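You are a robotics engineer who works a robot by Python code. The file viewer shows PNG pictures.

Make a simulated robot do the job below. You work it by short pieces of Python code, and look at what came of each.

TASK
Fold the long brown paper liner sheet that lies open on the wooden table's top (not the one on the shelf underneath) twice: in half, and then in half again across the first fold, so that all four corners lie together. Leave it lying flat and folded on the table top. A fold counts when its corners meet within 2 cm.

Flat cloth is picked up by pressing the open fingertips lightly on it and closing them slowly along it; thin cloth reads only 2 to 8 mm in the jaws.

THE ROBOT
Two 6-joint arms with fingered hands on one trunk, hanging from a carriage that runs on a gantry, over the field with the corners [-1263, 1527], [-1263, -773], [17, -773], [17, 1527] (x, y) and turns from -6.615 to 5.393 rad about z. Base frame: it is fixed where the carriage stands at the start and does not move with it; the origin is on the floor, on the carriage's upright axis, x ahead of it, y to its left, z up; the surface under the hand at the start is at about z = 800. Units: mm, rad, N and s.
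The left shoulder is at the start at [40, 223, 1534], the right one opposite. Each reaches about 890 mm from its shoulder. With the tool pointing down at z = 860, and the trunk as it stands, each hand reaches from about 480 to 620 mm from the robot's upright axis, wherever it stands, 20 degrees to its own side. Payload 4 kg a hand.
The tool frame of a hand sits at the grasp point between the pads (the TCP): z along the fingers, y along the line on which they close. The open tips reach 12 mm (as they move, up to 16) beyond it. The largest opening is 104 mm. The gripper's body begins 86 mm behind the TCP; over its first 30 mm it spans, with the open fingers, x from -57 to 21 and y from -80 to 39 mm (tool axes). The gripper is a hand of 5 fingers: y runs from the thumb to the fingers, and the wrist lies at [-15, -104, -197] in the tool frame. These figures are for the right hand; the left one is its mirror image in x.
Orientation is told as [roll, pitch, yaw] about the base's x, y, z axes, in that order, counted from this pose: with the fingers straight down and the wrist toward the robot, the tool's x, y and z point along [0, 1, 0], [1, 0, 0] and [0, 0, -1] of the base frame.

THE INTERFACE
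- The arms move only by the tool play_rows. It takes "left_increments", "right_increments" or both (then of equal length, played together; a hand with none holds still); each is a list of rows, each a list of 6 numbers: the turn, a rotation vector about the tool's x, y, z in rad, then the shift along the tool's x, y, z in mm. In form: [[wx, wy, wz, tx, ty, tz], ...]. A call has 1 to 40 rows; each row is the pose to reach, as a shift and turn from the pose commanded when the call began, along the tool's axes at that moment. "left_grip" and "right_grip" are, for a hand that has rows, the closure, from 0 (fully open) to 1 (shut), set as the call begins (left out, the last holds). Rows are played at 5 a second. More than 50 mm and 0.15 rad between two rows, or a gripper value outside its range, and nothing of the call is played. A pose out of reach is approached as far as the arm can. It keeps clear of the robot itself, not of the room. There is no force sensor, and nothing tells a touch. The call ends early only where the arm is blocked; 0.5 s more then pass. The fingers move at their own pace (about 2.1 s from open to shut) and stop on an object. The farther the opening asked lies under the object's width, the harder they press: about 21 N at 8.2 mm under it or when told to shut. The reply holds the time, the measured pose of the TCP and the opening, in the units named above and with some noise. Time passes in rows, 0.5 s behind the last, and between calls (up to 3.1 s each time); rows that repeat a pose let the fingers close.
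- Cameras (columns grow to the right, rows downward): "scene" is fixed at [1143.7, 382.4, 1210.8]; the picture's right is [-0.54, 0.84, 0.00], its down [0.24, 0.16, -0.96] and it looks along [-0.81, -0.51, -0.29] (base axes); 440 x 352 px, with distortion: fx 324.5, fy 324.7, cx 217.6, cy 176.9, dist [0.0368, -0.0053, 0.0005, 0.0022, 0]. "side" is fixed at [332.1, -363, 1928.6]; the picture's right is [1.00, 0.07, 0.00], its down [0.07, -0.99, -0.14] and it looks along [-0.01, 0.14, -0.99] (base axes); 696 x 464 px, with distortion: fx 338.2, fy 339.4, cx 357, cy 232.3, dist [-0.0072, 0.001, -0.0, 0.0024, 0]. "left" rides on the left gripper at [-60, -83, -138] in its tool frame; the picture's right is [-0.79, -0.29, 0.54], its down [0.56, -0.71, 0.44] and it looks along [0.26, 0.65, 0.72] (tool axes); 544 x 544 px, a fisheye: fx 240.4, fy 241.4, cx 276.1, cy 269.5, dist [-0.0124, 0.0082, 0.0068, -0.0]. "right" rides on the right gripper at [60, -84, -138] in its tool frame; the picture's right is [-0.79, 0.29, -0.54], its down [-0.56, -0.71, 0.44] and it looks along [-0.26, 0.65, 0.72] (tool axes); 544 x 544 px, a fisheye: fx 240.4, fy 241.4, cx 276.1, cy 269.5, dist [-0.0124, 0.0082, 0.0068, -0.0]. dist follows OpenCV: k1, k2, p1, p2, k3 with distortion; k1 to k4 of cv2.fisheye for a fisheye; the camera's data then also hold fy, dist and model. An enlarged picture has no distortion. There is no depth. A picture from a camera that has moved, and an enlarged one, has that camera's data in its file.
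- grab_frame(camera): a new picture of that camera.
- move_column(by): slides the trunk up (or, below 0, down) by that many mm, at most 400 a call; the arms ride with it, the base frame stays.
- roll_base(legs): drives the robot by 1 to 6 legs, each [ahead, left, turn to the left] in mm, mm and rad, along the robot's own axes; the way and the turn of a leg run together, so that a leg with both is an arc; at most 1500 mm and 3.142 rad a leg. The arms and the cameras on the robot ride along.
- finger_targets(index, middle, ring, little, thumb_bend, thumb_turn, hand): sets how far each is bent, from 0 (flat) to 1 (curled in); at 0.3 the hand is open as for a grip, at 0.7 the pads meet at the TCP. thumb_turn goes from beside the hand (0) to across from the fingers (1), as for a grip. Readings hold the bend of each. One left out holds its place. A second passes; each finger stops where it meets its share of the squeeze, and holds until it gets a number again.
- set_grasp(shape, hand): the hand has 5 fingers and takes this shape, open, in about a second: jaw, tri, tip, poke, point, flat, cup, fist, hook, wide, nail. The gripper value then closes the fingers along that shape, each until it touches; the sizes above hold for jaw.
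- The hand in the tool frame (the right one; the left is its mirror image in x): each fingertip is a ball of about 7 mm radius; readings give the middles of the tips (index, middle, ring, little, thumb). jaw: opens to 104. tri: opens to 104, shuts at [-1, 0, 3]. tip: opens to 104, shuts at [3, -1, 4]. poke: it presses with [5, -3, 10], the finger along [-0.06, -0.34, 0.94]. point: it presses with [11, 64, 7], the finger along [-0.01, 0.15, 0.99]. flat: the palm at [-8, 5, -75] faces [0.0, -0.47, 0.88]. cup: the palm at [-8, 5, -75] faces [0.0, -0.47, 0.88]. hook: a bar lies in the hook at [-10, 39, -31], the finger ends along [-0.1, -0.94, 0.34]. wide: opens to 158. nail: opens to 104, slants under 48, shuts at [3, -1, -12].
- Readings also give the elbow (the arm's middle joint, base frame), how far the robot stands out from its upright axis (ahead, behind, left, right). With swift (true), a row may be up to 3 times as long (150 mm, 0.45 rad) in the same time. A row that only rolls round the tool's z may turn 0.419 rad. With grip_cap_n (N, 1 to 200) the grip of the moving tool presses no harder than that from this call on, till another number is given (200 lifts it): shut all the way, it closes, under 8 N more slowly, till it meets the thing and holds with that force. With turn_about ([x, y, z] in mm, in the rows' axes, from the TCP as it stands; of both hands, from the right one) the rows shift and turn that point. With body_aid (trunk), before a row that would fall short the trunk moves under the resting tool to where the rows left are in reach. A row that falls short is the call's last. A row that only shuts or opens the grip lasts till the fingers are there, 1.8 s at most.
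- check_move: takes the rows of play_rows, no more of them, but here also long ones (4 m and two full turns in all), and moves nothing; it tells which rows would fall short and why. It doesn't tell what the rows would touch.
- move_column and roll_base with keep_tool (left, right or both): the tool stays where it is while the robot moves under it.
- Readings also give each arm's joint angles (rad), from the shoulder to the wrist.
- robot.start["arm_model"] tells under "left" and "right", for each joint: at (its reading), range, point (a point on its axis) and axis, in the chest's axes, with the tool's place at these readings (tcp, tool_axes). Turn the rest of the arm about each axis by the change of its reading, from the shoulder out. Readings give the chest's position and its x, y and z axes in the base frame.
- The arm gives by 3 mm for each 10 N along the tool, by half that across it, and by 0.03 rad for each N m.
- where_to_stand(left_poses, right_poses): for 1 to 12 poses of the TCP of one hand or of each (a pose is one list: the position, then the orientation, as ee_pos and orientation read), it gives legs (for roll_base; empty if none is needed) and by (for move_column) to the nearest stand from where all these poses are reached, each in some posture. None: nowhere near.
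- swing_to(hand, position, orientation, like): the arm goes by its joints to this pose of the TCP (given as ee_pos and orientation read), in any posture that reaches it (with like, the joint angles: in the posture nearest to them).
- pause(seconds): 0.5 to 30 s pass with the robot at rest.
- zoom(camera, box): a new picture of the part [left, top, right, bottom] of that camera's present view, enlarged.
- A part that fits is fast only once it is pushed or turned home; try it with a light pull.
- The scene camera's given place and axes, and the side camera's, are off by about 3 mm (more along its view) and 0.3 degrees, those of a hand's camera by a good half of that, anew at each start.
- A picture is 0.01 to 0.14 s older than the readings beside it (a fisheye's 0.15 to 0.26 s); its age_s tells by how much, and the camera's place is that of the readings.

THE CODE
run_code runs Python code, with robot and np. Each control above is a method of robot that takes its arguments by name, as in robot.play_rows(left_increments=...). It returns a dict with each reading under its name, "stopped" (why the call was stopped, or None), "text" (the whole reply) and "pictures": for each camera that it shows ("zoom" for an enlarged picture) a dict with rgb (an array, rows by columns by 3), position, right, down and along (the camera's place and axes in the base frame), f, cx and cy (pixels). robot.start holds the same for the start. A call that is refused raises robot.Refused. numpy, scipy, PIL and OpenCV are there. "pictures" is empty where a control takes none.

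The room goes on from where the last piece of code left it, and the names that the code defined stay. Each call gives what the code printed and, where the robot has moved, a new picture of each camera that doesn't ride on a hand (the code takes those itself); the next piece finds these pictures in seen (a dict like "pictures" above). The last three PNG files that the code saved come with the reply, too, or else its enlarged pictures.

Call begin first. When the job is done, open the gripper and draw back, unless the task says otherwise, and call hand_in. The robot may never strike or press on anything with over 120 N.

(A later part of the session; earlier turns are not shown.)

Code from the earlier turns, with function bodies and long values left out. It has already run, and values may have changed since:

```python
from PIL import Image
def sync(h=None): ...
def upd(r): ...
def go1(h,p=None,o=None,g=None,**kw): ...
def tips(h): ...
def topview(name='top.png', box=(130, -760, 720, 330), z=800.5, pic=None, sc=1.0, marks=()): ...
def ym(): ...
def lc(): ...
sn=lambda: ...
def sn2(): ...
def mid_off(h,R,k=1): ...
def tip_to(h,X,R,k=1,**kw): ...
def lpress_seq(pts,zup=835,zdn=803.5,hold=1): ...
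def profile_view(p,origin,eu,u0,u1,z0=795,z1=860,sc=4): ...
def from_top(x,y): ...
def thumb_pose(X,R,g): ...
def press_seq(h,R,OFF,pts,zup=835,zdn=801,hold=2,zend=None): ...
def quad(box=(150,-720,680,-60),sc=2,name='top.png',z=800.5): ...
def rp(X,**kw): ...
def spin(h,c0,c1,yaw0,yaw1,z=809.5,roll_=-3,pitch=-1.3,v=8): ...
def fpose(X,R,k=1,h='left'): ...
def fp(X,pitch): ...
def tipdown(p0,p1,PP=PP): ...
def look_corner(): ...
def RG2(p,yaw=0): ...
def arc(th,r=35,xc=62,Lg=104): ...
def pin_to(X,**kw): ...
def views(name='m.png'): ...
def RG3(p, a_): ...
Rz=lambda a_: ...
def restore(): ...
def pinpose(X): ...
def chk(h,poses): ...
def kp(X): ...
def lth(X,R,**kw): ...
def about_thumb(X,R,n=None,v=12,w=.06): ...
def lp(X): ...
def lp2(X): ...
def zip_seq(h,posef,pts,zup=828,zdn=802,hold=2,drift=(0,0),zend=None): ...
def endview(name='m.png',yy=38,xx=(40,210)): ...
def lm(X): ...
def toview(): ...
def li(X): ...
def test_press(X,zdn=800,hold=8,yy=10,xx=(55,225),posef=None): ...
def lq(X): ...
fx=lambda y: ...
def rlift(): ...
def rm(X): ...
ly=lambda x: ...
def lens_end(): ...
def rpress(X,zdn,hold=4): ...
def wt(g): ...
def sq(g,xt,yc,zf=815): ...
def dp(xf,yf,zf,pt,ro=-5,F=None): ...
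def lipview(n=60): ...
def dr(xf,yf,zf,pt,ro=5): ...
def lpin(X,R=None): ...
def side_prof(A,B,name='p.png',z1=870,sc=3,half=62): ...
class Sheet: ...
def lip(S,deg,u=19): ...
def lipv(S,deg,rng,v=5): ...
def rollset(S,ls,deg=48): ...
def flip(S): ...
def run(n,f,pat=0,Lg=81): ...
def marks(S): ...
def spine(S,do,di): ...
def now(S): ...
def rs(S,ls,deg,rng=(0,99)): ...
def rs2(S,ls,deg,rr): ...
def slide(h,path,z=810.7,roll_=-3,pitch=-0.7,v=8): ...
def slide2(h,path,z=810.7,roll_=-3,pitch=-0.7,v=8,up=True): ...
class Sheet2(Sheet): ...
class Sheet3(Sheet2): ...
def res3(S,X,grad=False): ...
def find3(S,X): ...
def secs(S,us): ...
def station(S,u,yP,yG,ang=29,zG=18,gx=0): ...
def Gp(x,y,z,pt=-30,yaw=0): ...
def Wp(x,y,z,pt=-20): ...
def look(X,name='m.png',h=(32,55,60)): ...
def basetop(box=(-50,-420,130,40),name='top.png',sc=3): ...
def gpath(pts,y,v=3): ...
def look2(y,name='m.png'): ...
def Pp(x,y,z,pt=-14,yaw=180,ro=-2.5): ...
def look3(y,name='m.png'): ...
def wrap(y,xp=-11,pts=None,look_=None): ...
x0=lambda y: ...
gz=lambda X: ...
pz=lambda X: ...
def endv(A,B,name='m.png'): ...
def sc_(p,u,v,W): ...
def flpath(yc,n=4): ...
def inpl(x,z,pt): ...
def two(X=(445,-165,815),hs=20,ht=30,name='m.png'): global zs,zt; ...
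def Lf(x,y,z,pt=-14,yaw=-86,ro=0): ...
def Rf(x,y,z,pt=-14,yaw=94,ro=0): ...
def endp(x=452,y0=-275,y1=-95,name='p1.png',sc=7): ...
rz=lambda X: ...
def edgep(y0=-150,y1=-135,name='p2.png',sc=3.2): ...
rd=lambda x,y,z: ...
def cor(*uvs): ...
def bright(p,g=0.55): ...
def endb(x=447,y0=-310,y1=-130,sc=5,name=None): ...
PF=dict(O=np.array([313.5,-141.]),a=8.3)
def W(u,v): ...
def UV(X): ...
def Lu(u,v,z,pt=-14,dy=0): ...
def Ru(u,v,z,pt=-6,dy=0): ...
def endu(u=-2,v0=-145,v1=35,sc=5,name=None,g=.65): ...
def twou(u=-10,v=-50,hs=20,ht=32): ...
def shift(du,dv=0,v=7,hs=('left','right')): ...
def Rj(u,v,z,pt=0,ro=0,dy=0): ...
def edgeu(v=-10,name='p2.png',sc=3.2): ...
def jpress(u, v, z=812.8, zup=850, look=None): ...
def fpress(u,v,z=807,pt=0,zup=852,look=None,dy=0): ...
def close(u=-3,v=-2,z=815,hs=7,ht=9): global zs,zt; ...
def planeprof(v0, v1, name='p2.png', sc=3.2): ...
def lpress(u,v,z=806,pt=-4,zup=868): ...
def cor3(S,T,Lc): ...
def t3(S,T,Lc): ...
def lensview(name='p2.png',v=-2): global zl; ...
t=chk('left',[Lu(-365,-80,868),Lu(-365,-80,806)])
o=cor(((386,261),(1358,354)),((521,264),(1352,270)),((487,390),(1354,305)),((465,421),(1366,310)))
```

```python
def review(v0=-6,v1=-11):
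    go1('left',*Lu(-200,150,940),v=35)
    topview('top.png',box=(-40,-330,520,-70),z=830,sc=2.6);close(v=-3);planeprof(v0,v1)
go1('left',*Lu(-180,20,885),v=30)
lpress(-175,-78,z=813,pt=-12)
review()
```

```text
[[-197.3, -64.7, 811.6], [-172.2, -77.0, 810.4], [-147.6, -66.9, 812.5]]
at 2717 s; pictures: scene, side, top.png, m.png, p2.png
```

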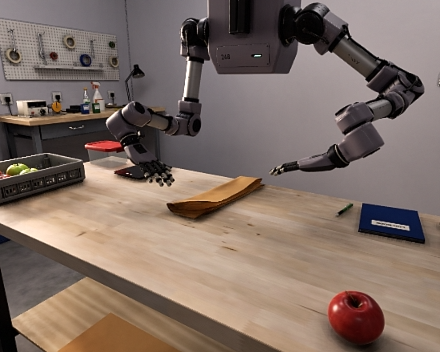

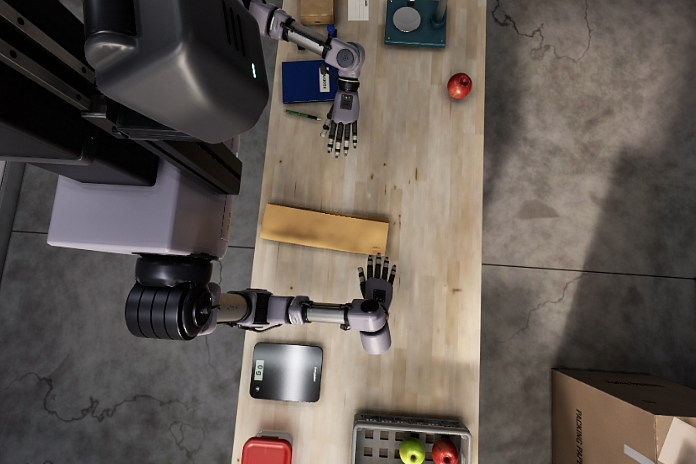

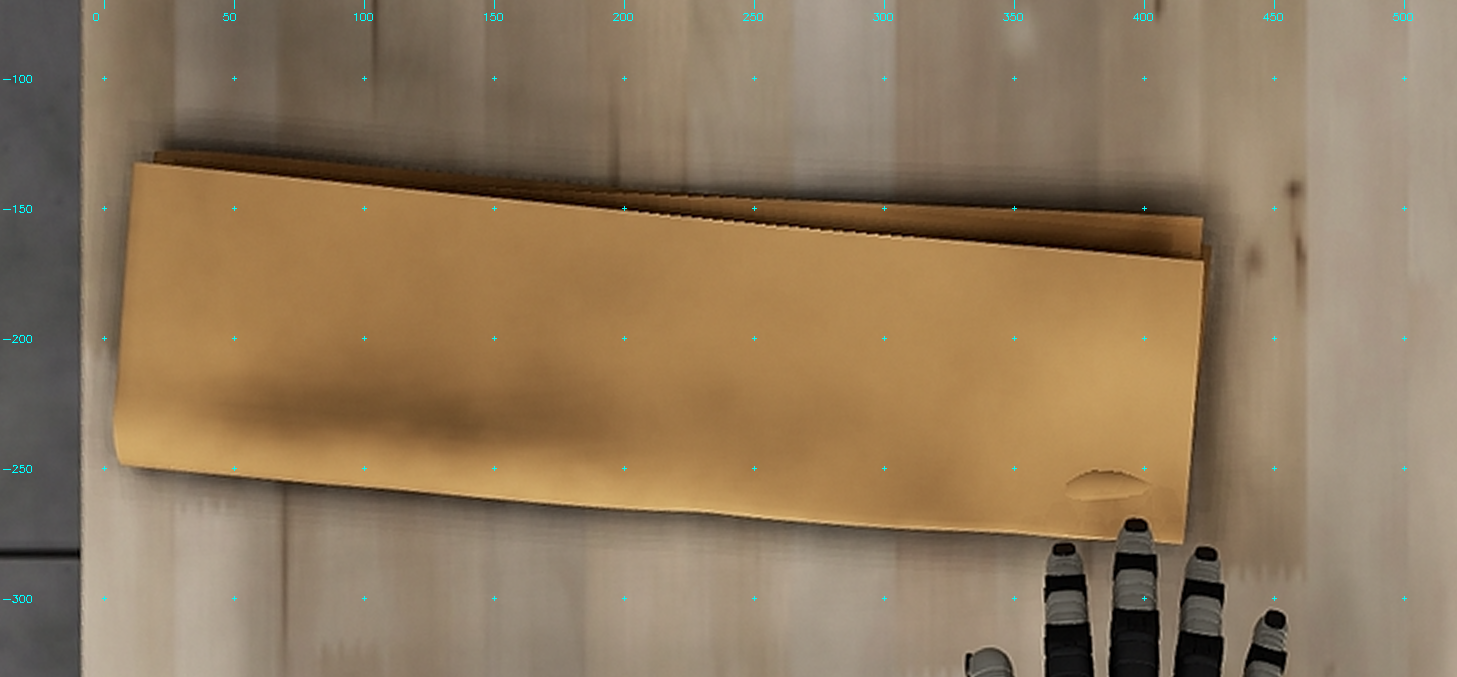

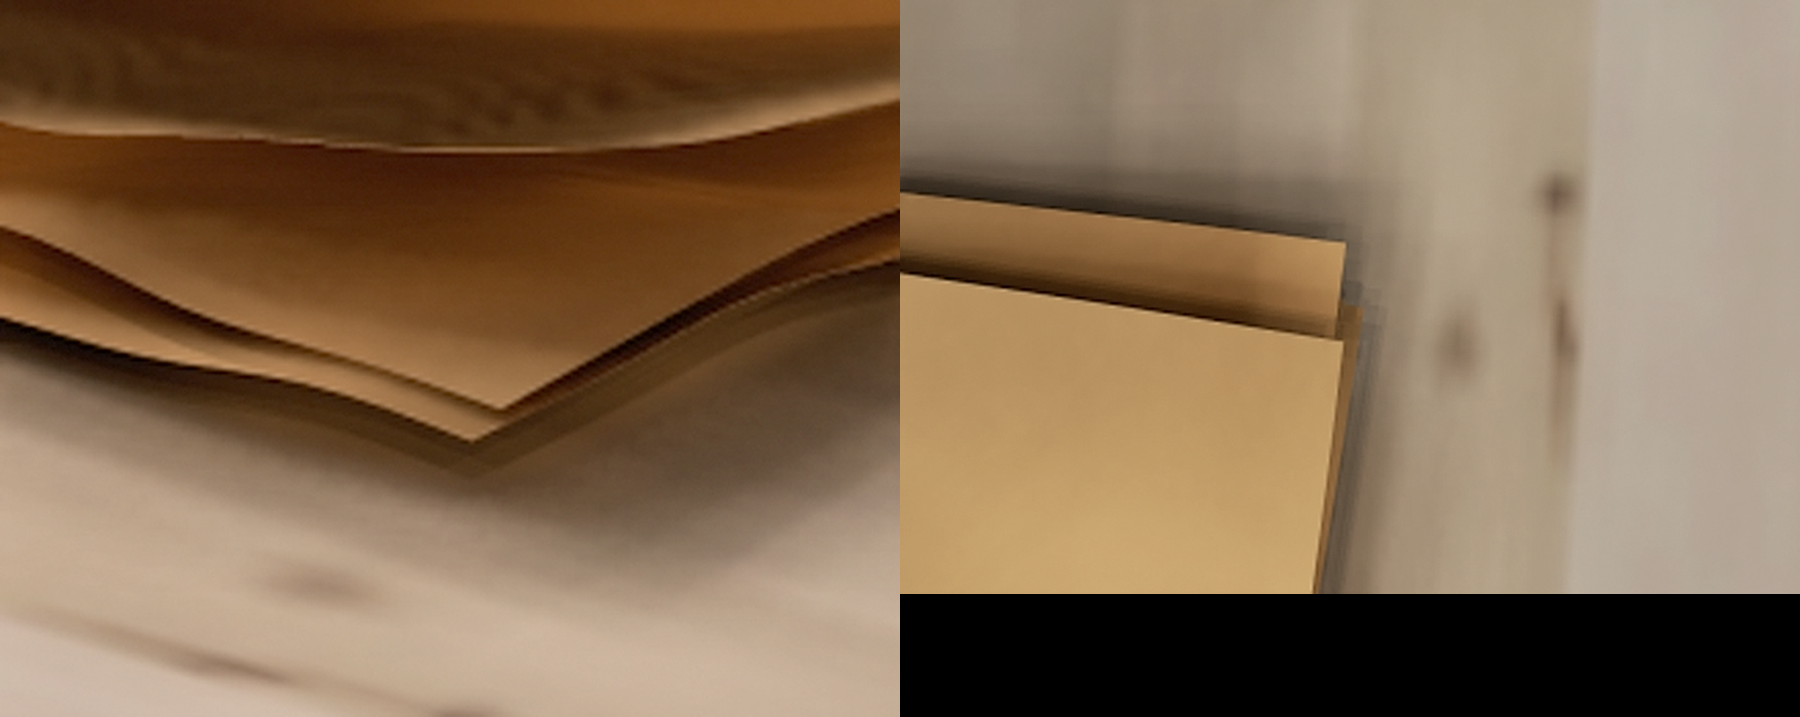

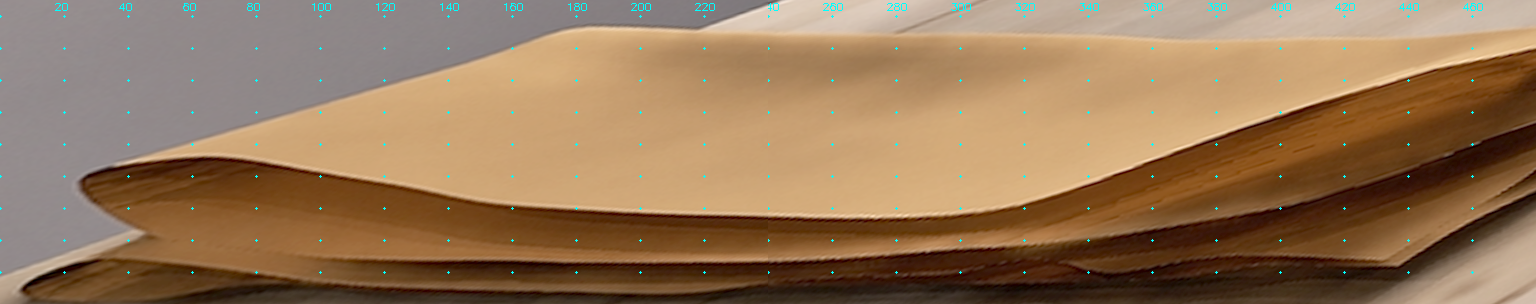

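```python
a=endu(sc=5)
PF['O']=np.array([427.3,-160.5]);PF['a']=-4.4
im=fpress(-30,-70,z=807,pt=0,zup=875,look=lambda:endu(sc=5))
go1('right',*Ru(-30,-135,885,pt=0),v=20,w=.08)
Image.fromarray(np.vstack([a,im,endu(sc=5)])).save('p1.png');close(v=-3);planeprof(-4,-10);
```

```text
[[-52.6, -84.1, 811.8], [-28.1, -71.9, 807.8], [-3.0, -83.1, 811.4]]
at 2726 s; pictures: scene, side, p1.png, m.png, p2.png
```

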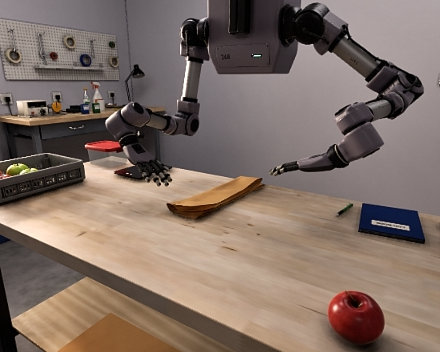

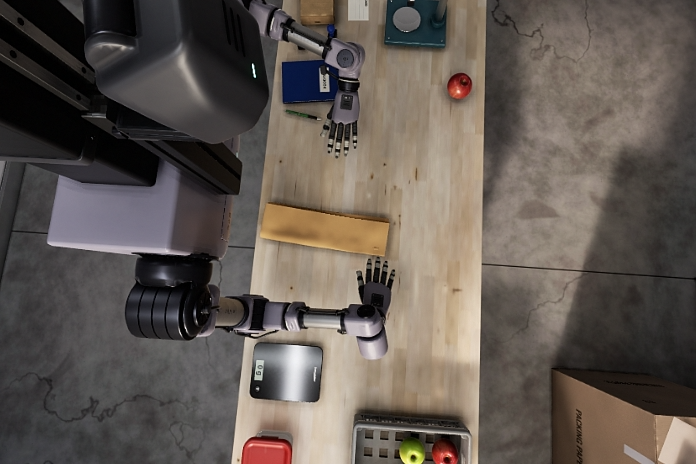

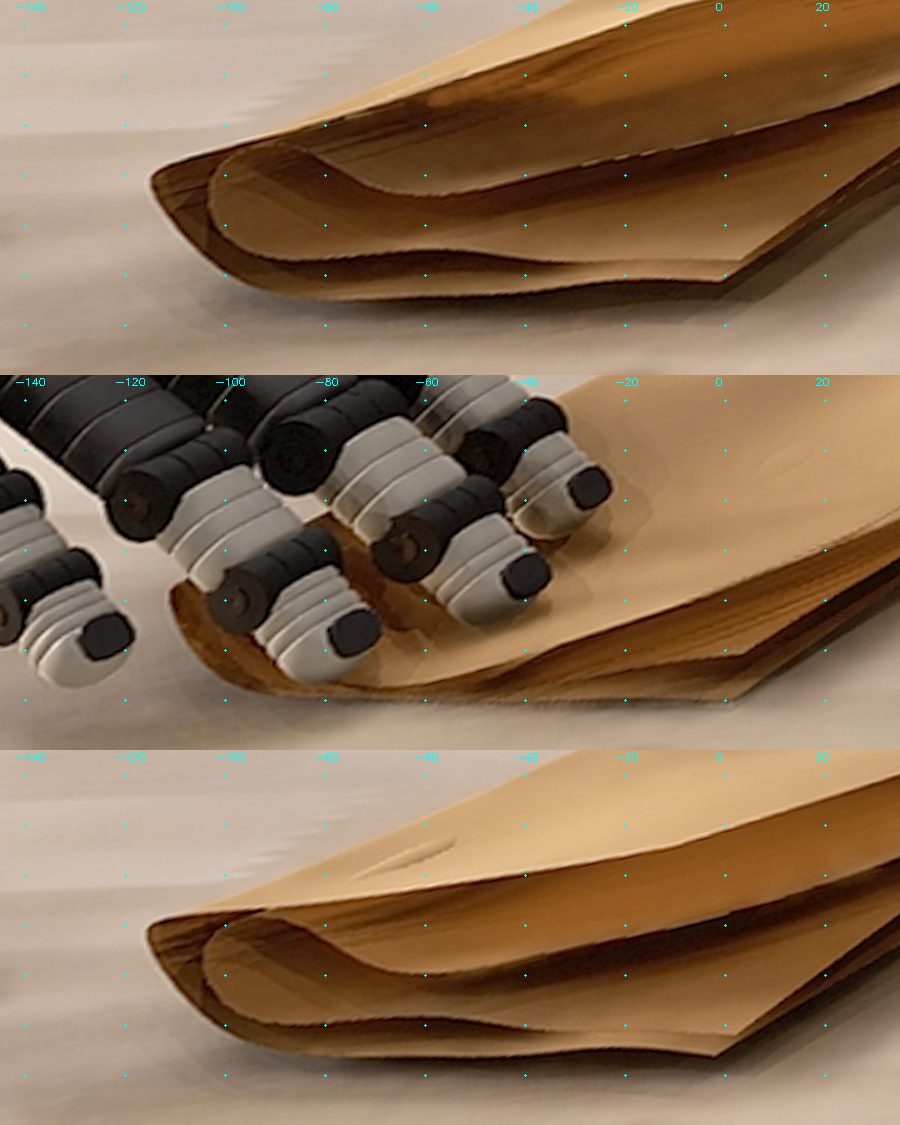

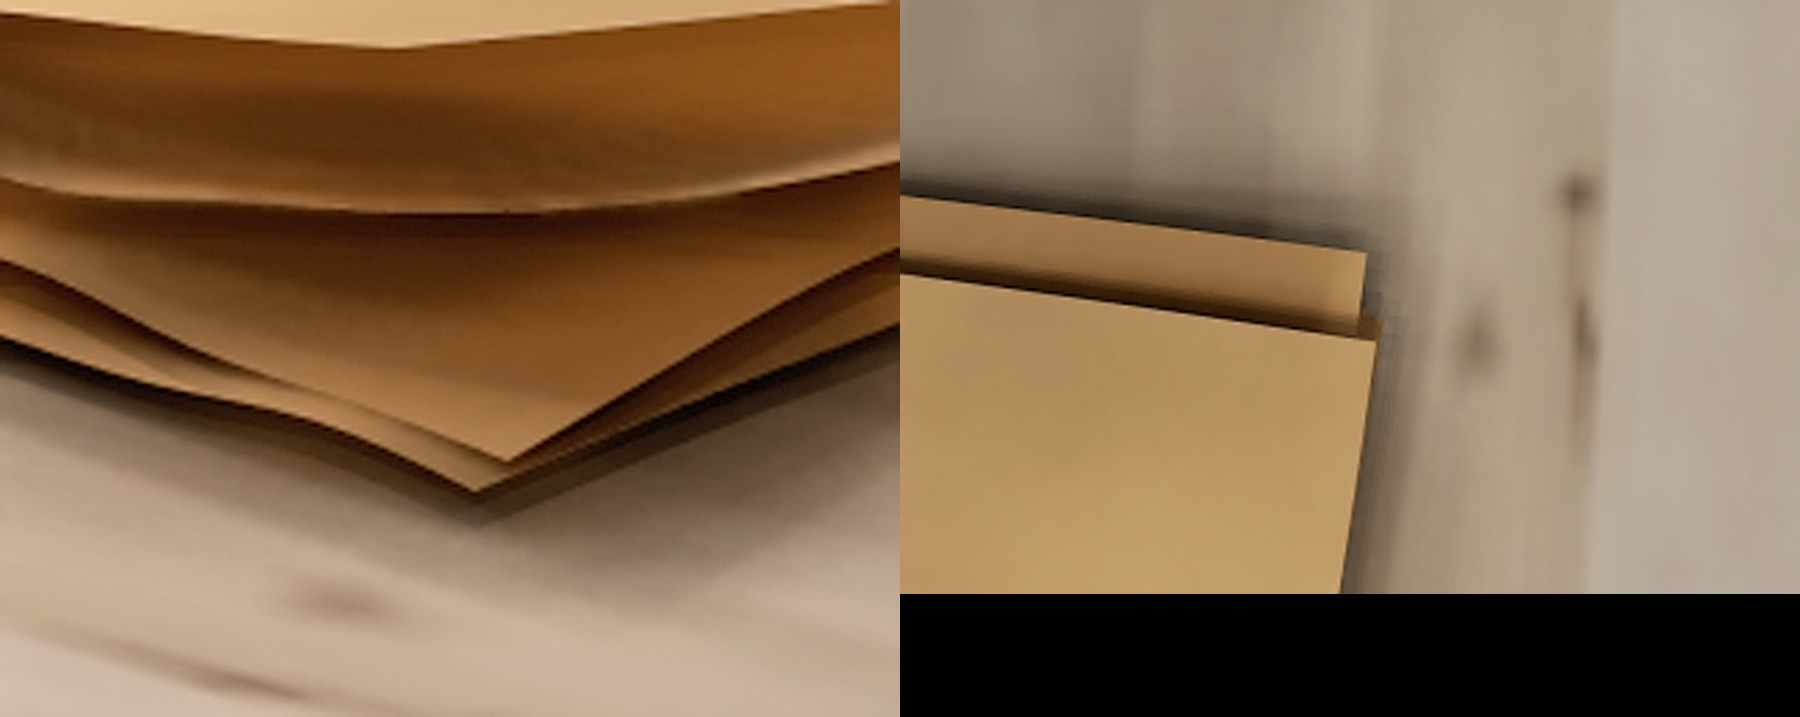

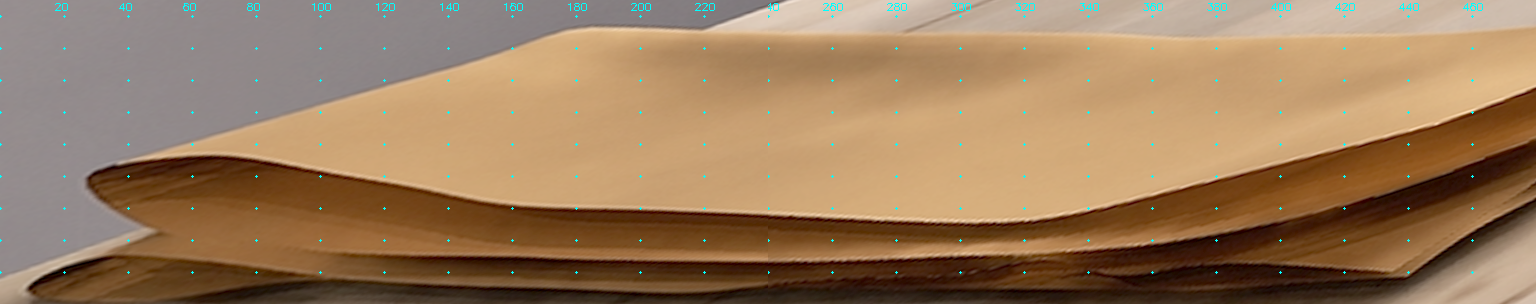

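```python
ims=[]
go1('right',*Ru(-30,-78,868,pt=0),v=20,w=.08)
go1('right',*Ru(-30,-78,842,pt=0),v=6)
go1('right',*Ru(-30,-85,822,pt=0),v=3);ims.append(endu(sc=5))
go1('right',*Ru(-30,-94,804,pt=0),v=2.5);ims.append(endu(sc=5))
print(UV(tips('right'))[:3].tolist())
go1('right',*Ru(-30,-92,828,pt=0),v=3)
go1('right',*Ru(-30,-92,865,pt=0),v=8)
go1('right',*Ru(-30,-135,885,pt=0),v=20,w=.08);ims.append(endu(sc=5))
Image.fromarray(np.vstack(ims)).save('p1.png');close(v=-3);planeprof(-4,-10);
```

```text
[[-53.2, -107.6, 811.2], [-28.1, -95.3, 808.4], [-3.6, -106.6, 811.0]]
at 2738 s; pictures: scene, side, p1.png, m.png, p2.png
```

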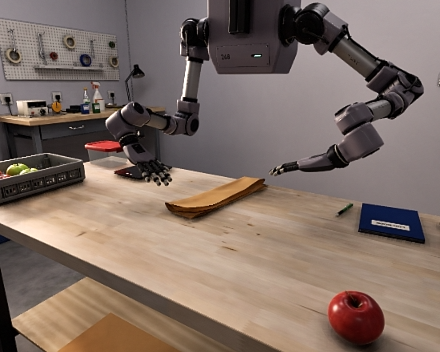

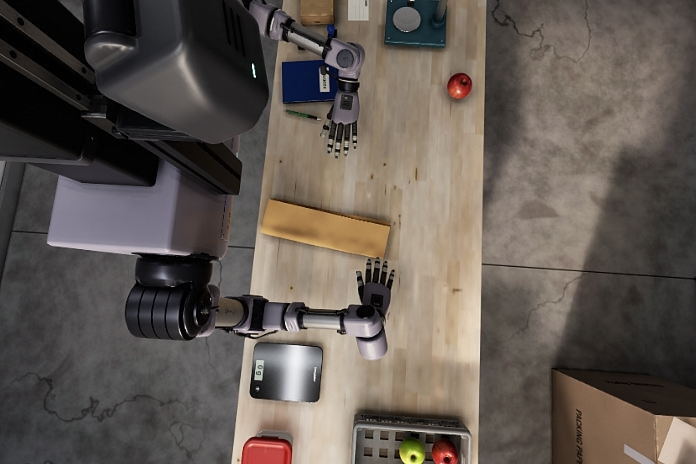

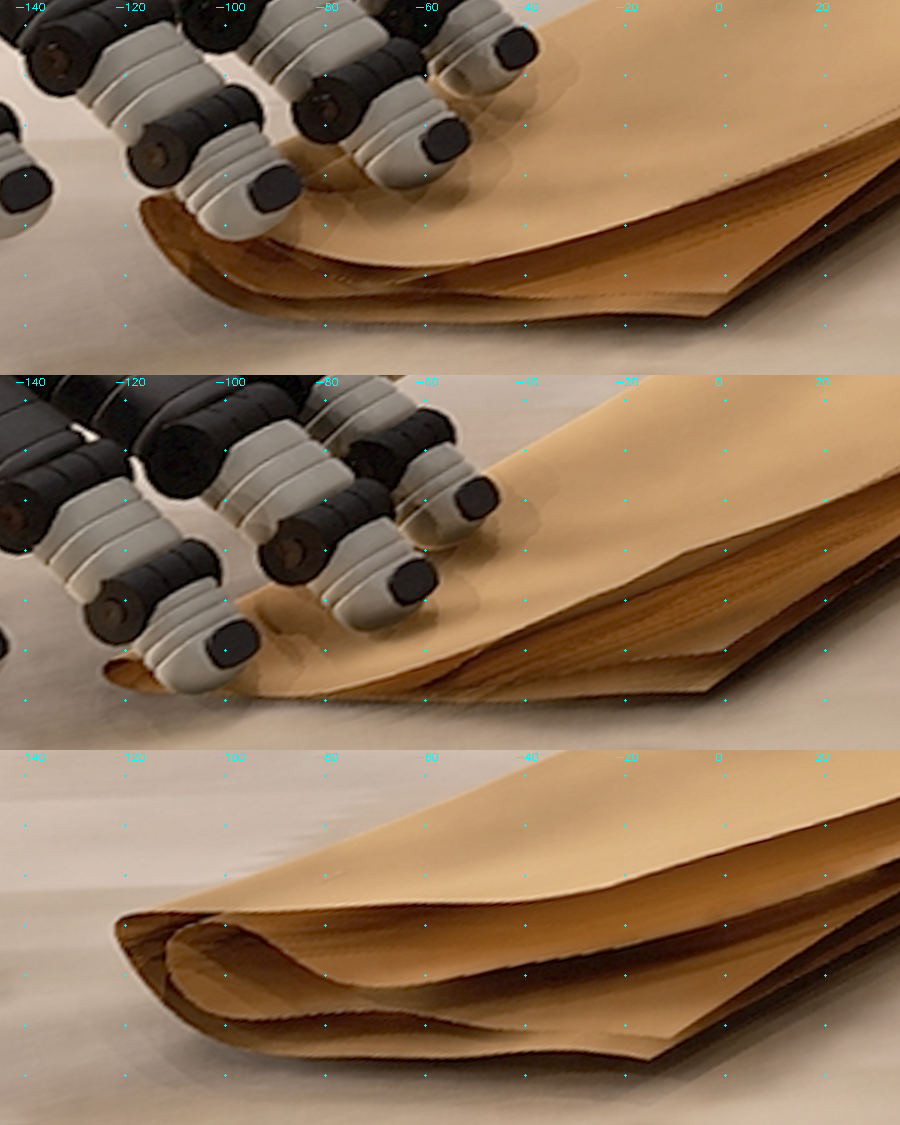

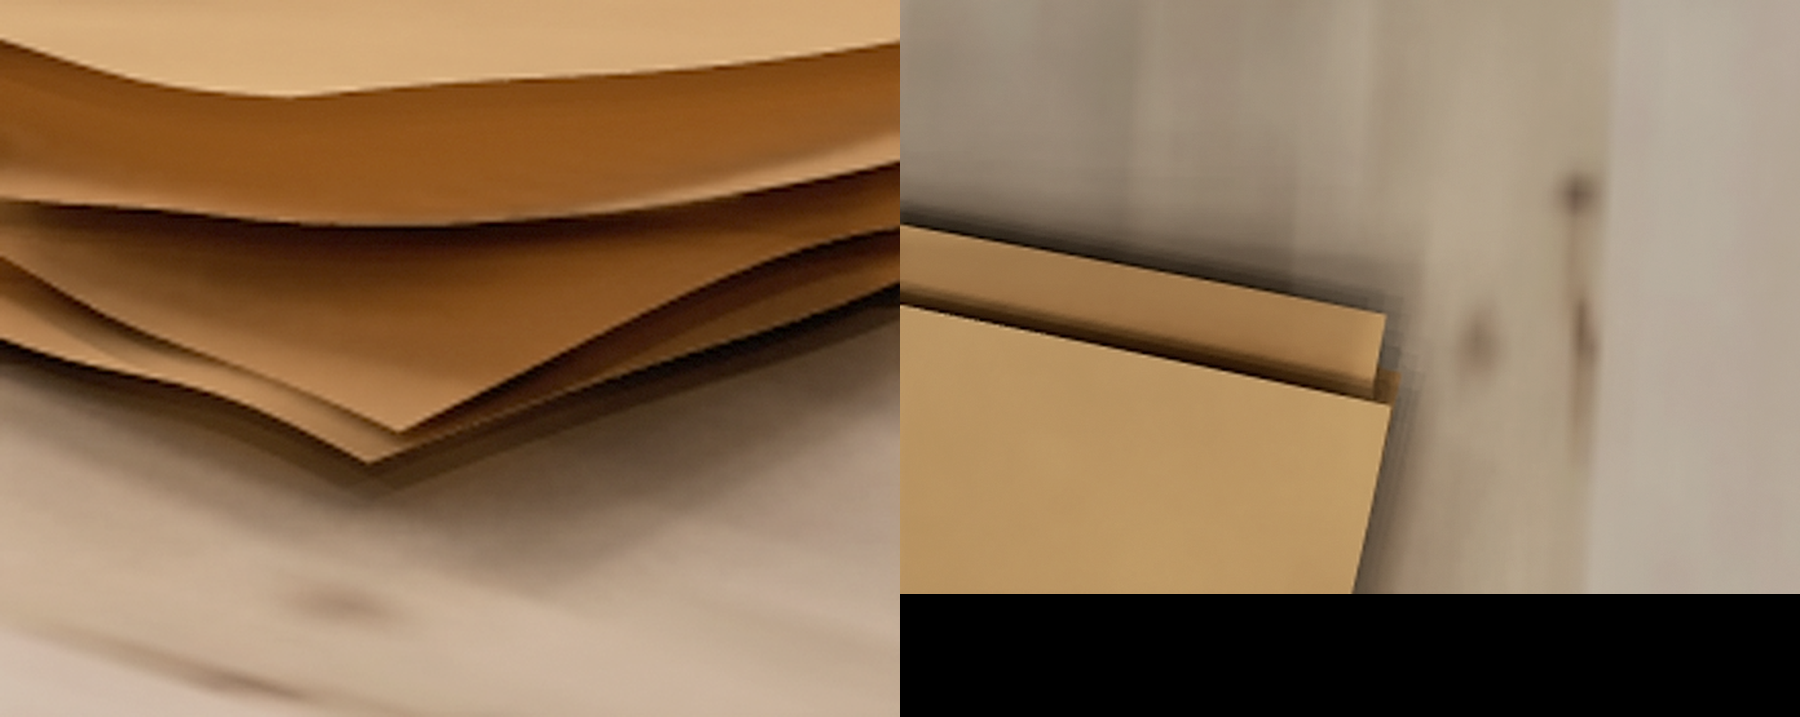

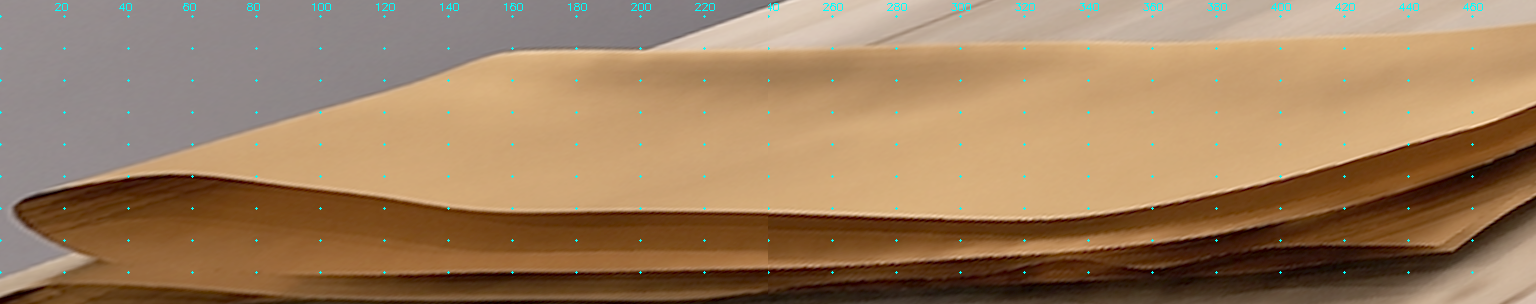

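```python
o=cor(((290,98),(1391,406)),((440,226),(1385,315)),((400,433),(1388,368)),((368,463),(1400,372)))
upd(robot.set_grasp(shape='jaw',hand='right'));sync()
topview('top.png',box=(-40,-330,520,-70),z=825,sc=2.6);
```

```text
[ 427.2 -182.   839.3] [0.8 0.8]
[ 426.3 -165.3  830.1] [0.5 0.5]
[ 428.6 -169.9  809.1] [1.4 1.4]
[ 431.3 -170.7  807. ] [0.6 0.6]
[[ 0.  19.1 32.5 34.4]
 [19.1  0.  21.6 24.2]
 [32.5 21.6  0.   3.5]
 [34.4 24.2  3.5  0. ]]
at 2739 s; pictures: scene, side, top.png
```

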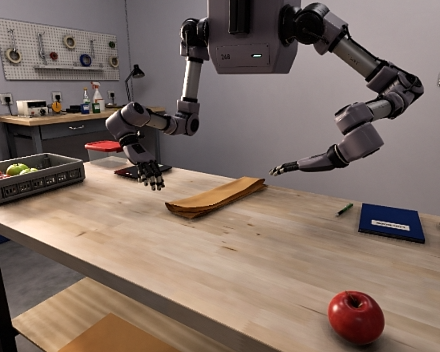

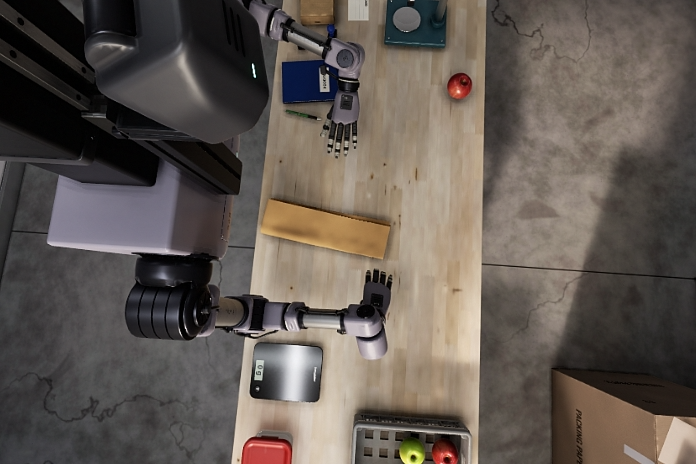

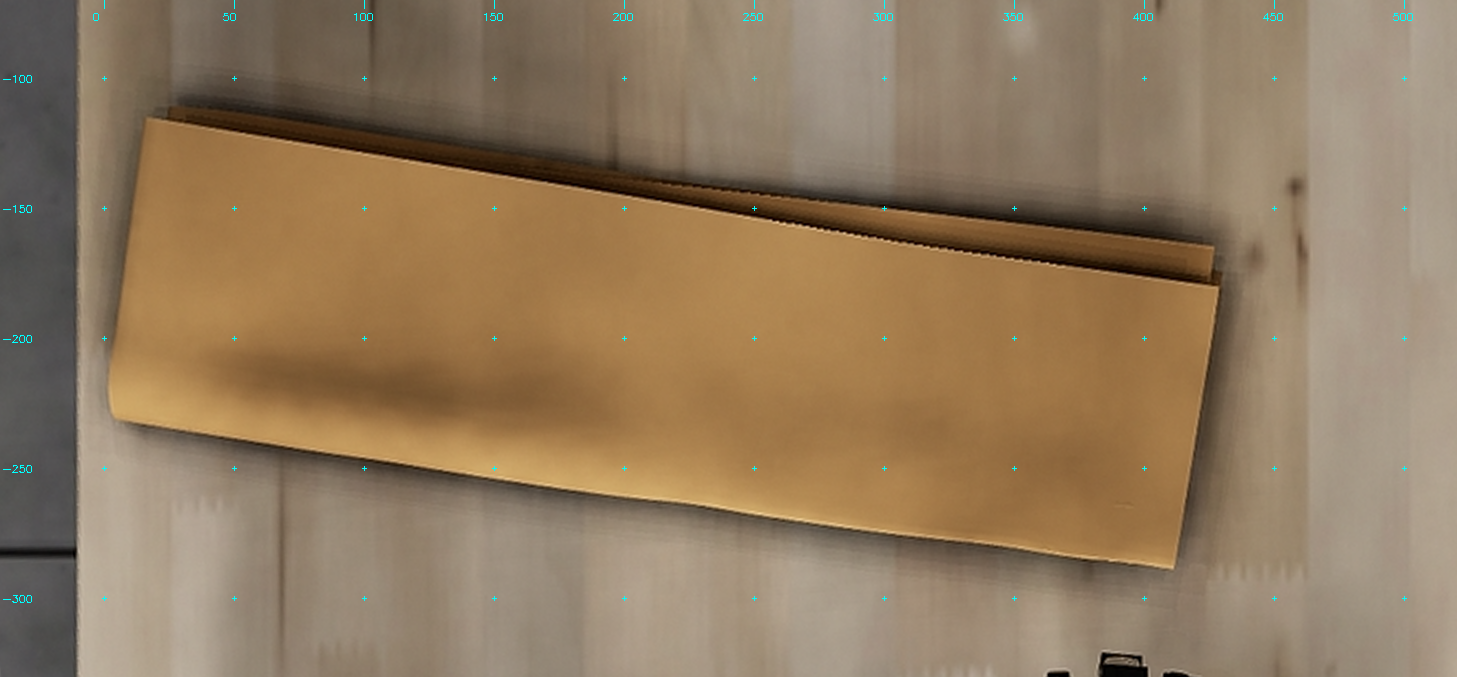

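```python
PF['O']=np.array([431.3,-170.7]);PF['a']=-8.3
print(UV(np.array([[16,-115,830],[200,-145,820],[200,-136,808],[411,-288,830],[200,-261,828]])))
go1('right',*Rj(-45,-205,860),v=20,w=.08)
go1('right',*Rj(-45,-203,814),v=8)
go1('right',*Rj(-45,-190,814),v=4)
go1('left',*Lu(-240,30,860),v=25)
go1('left',*Lu(-240,24,822),v=8)
go1('left',*Lu(-240,16,813),v=4)
print(UV(tips('left')).tolist(),UV(tips('right')).tolist())
planeprof(-5,-10);twou(u=-240,v=-20,hs=24,ht=40)
```

```text
[[-419.    -4.8  830. ]
 [-232.6   -8.   820. ]
 [-233.9    0.9  808. ]
 [  -3.2 -119.   830. ]
 [-215.8 -122.7  828. ]]
[[-263.5, 26.1, 813.6], [-238.6, 13.7, 810.9], [-213.8, 23.7, 814.6], [-188.6, 47.2, 820.6], [-288.5, 70.8, 826.3]] [[-55.5, -132.7, 810.6], [-34.0, -131.9, 809.2], [-13.1, -131.8, 813.5], [9.9, -137.8, 830.6], [-43.7, -250.8, 813.2]]
at 2747 s; pictures: scene, side, p2.png, m.png
```

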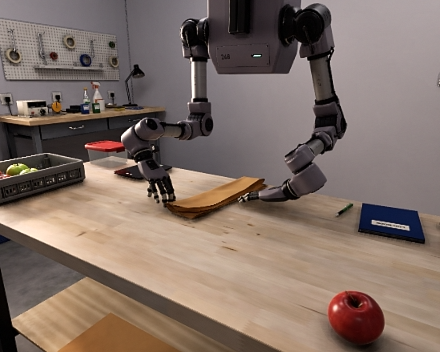

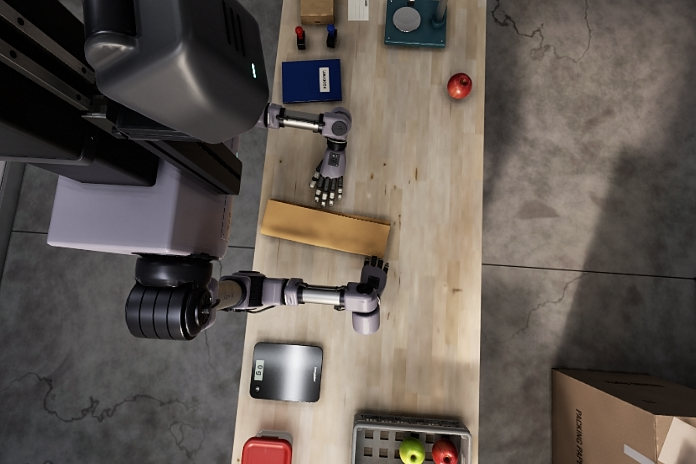

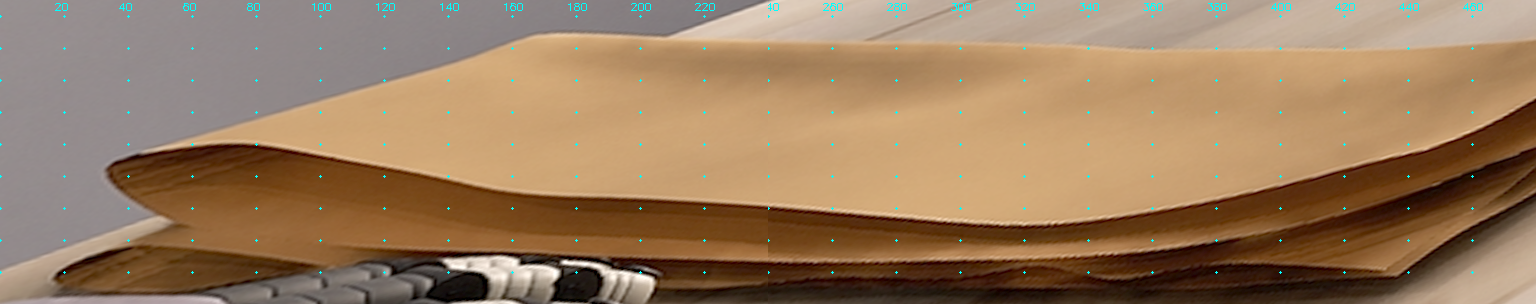

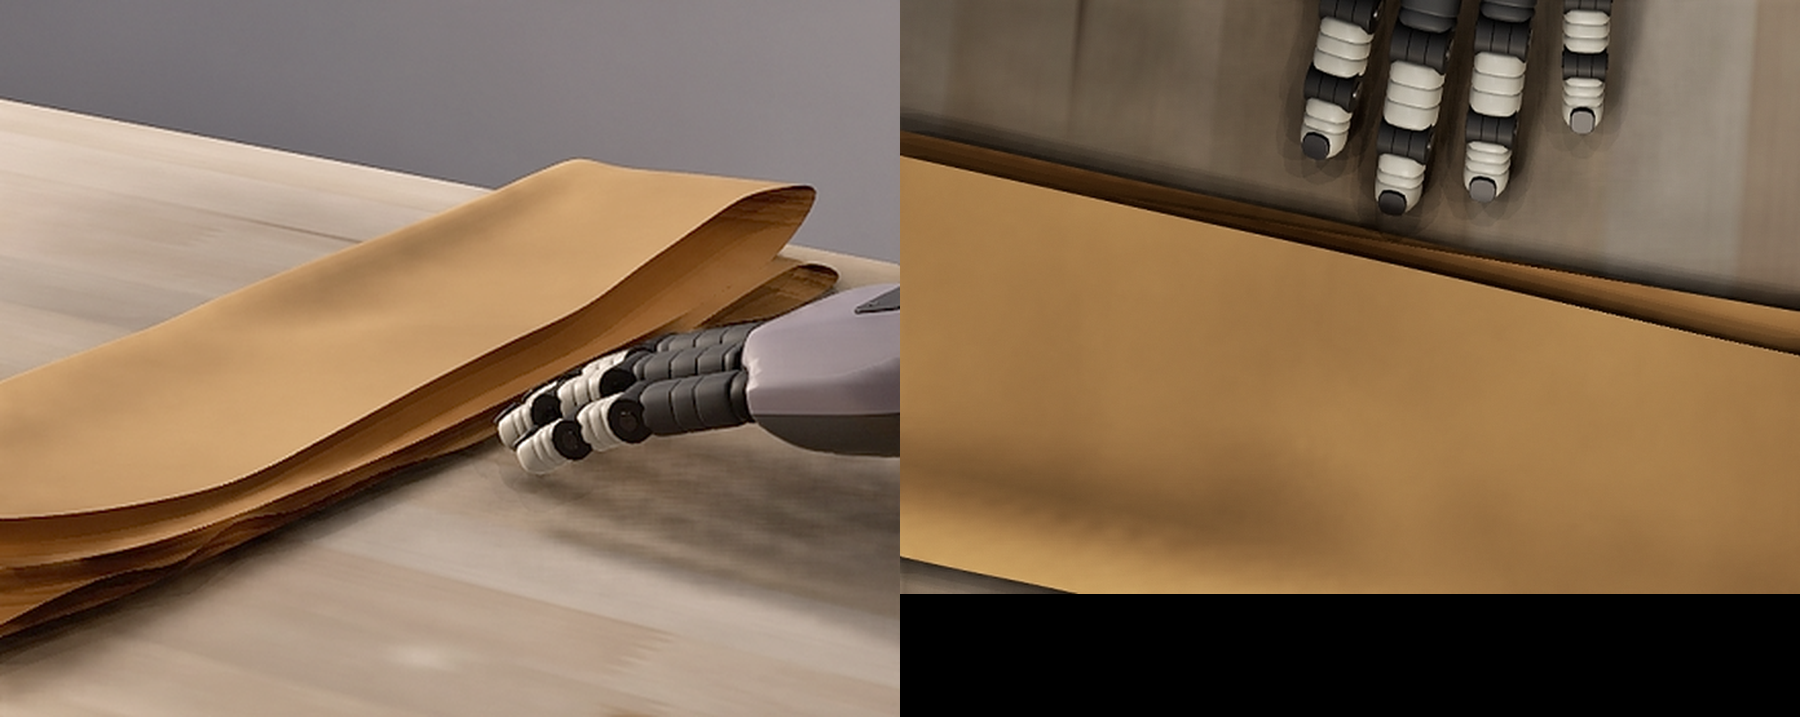

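```python
go1('left',*Lu(-240,14,820),v=3)
go1('left',*Lu(-240,3,819),v=3)
go1('left',*Lu(-240,0,815),v=2)
go1('left',*Lu(-240,-12,815),v=2.5)
go1('left',*Lu(-238,-24,820),v=2.5)
print(UV(tips('left')).tolist())
planeprof(-5,-10);topview('top.png',box=(-40,-330,520,-70),z=820,sc=2.6);
```

```text
[[-262.1, -13.0, 821.4], [-237.2, -25.3, 818.6], [-212.4, -15.3, 822.2], [-187.2, 8.2, 828.2], [-287.1, 31.8, 834.1]]
at 2753 s; pictures: scene, side, p2.png, top.png
```

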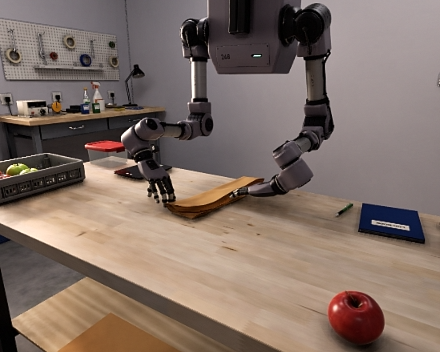

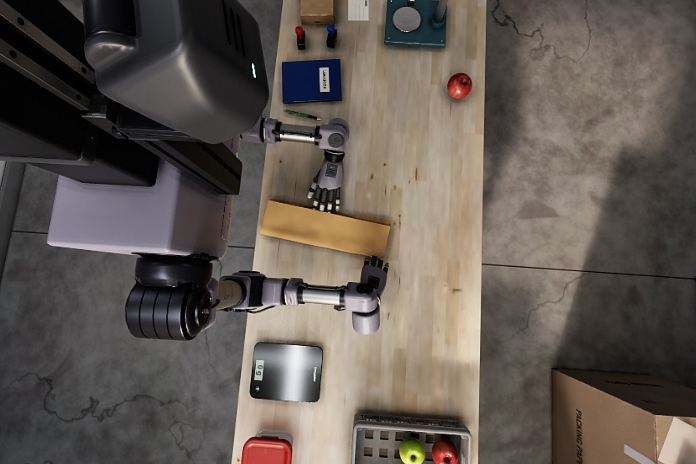

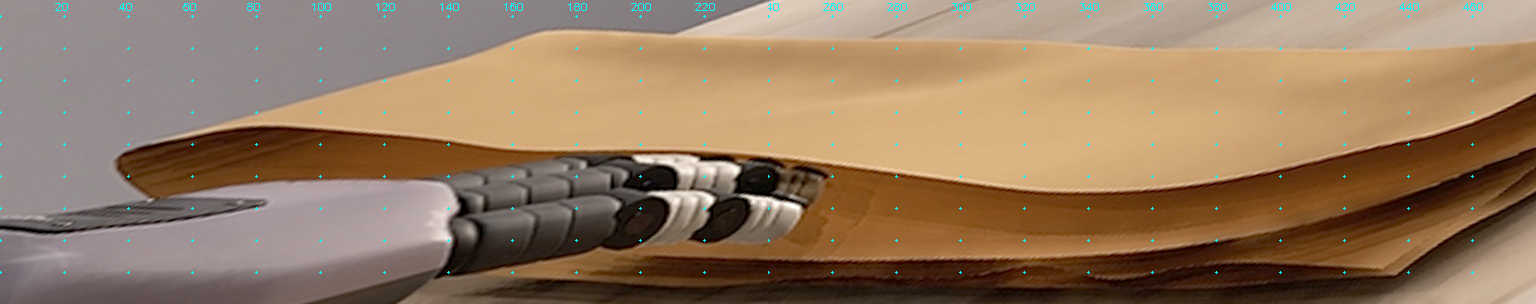

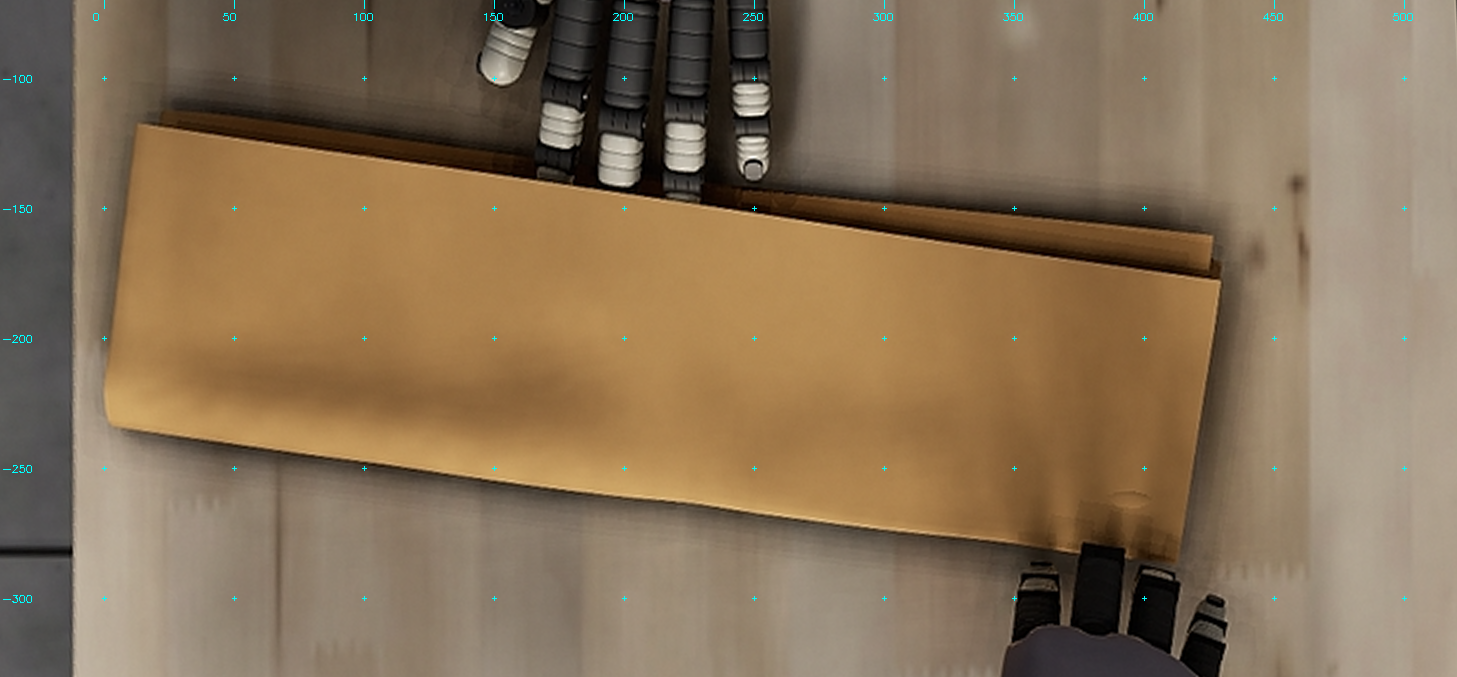

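```python
PF['O']=np.array([431.3,-168.2]);PF['a']=-7.8
print(chk('left',[Lu(-190,-48,825),Lu(-35,-52,832),Lu(-35,-102,804),Lu(72,-96,820)])[:200])
go1('left',*Lu(-220,-48,825),v=4)
go1('left',*Lu(-110,-50,828),v=6)
go1('left',*Lu(-35,-52,832),v=6)
ims=[endu(sc=5)]
for v_,z_ in [(-68,829),(-80,826),(-90,821)]:
    go1('left',*Lu(-35,v_,z_),v=2.5)
    if v_!=-68: ims.append(endu(sc=5))
Image.fromarray(np.vstack(ims)).save('p1.png');twou()
```

```text
every row is in reach
left fingertips at the last pose, as now bent (base frame): [[467.0, -258.0, 821.0], [490.0, -273.0, 819.0], [517.0, -267.0, 821.0], [544.0, -246.0, 828.0], [449.0, -211.0, 834.0
at 2766 s; pictures: scene, side, p1.png, m.png
```

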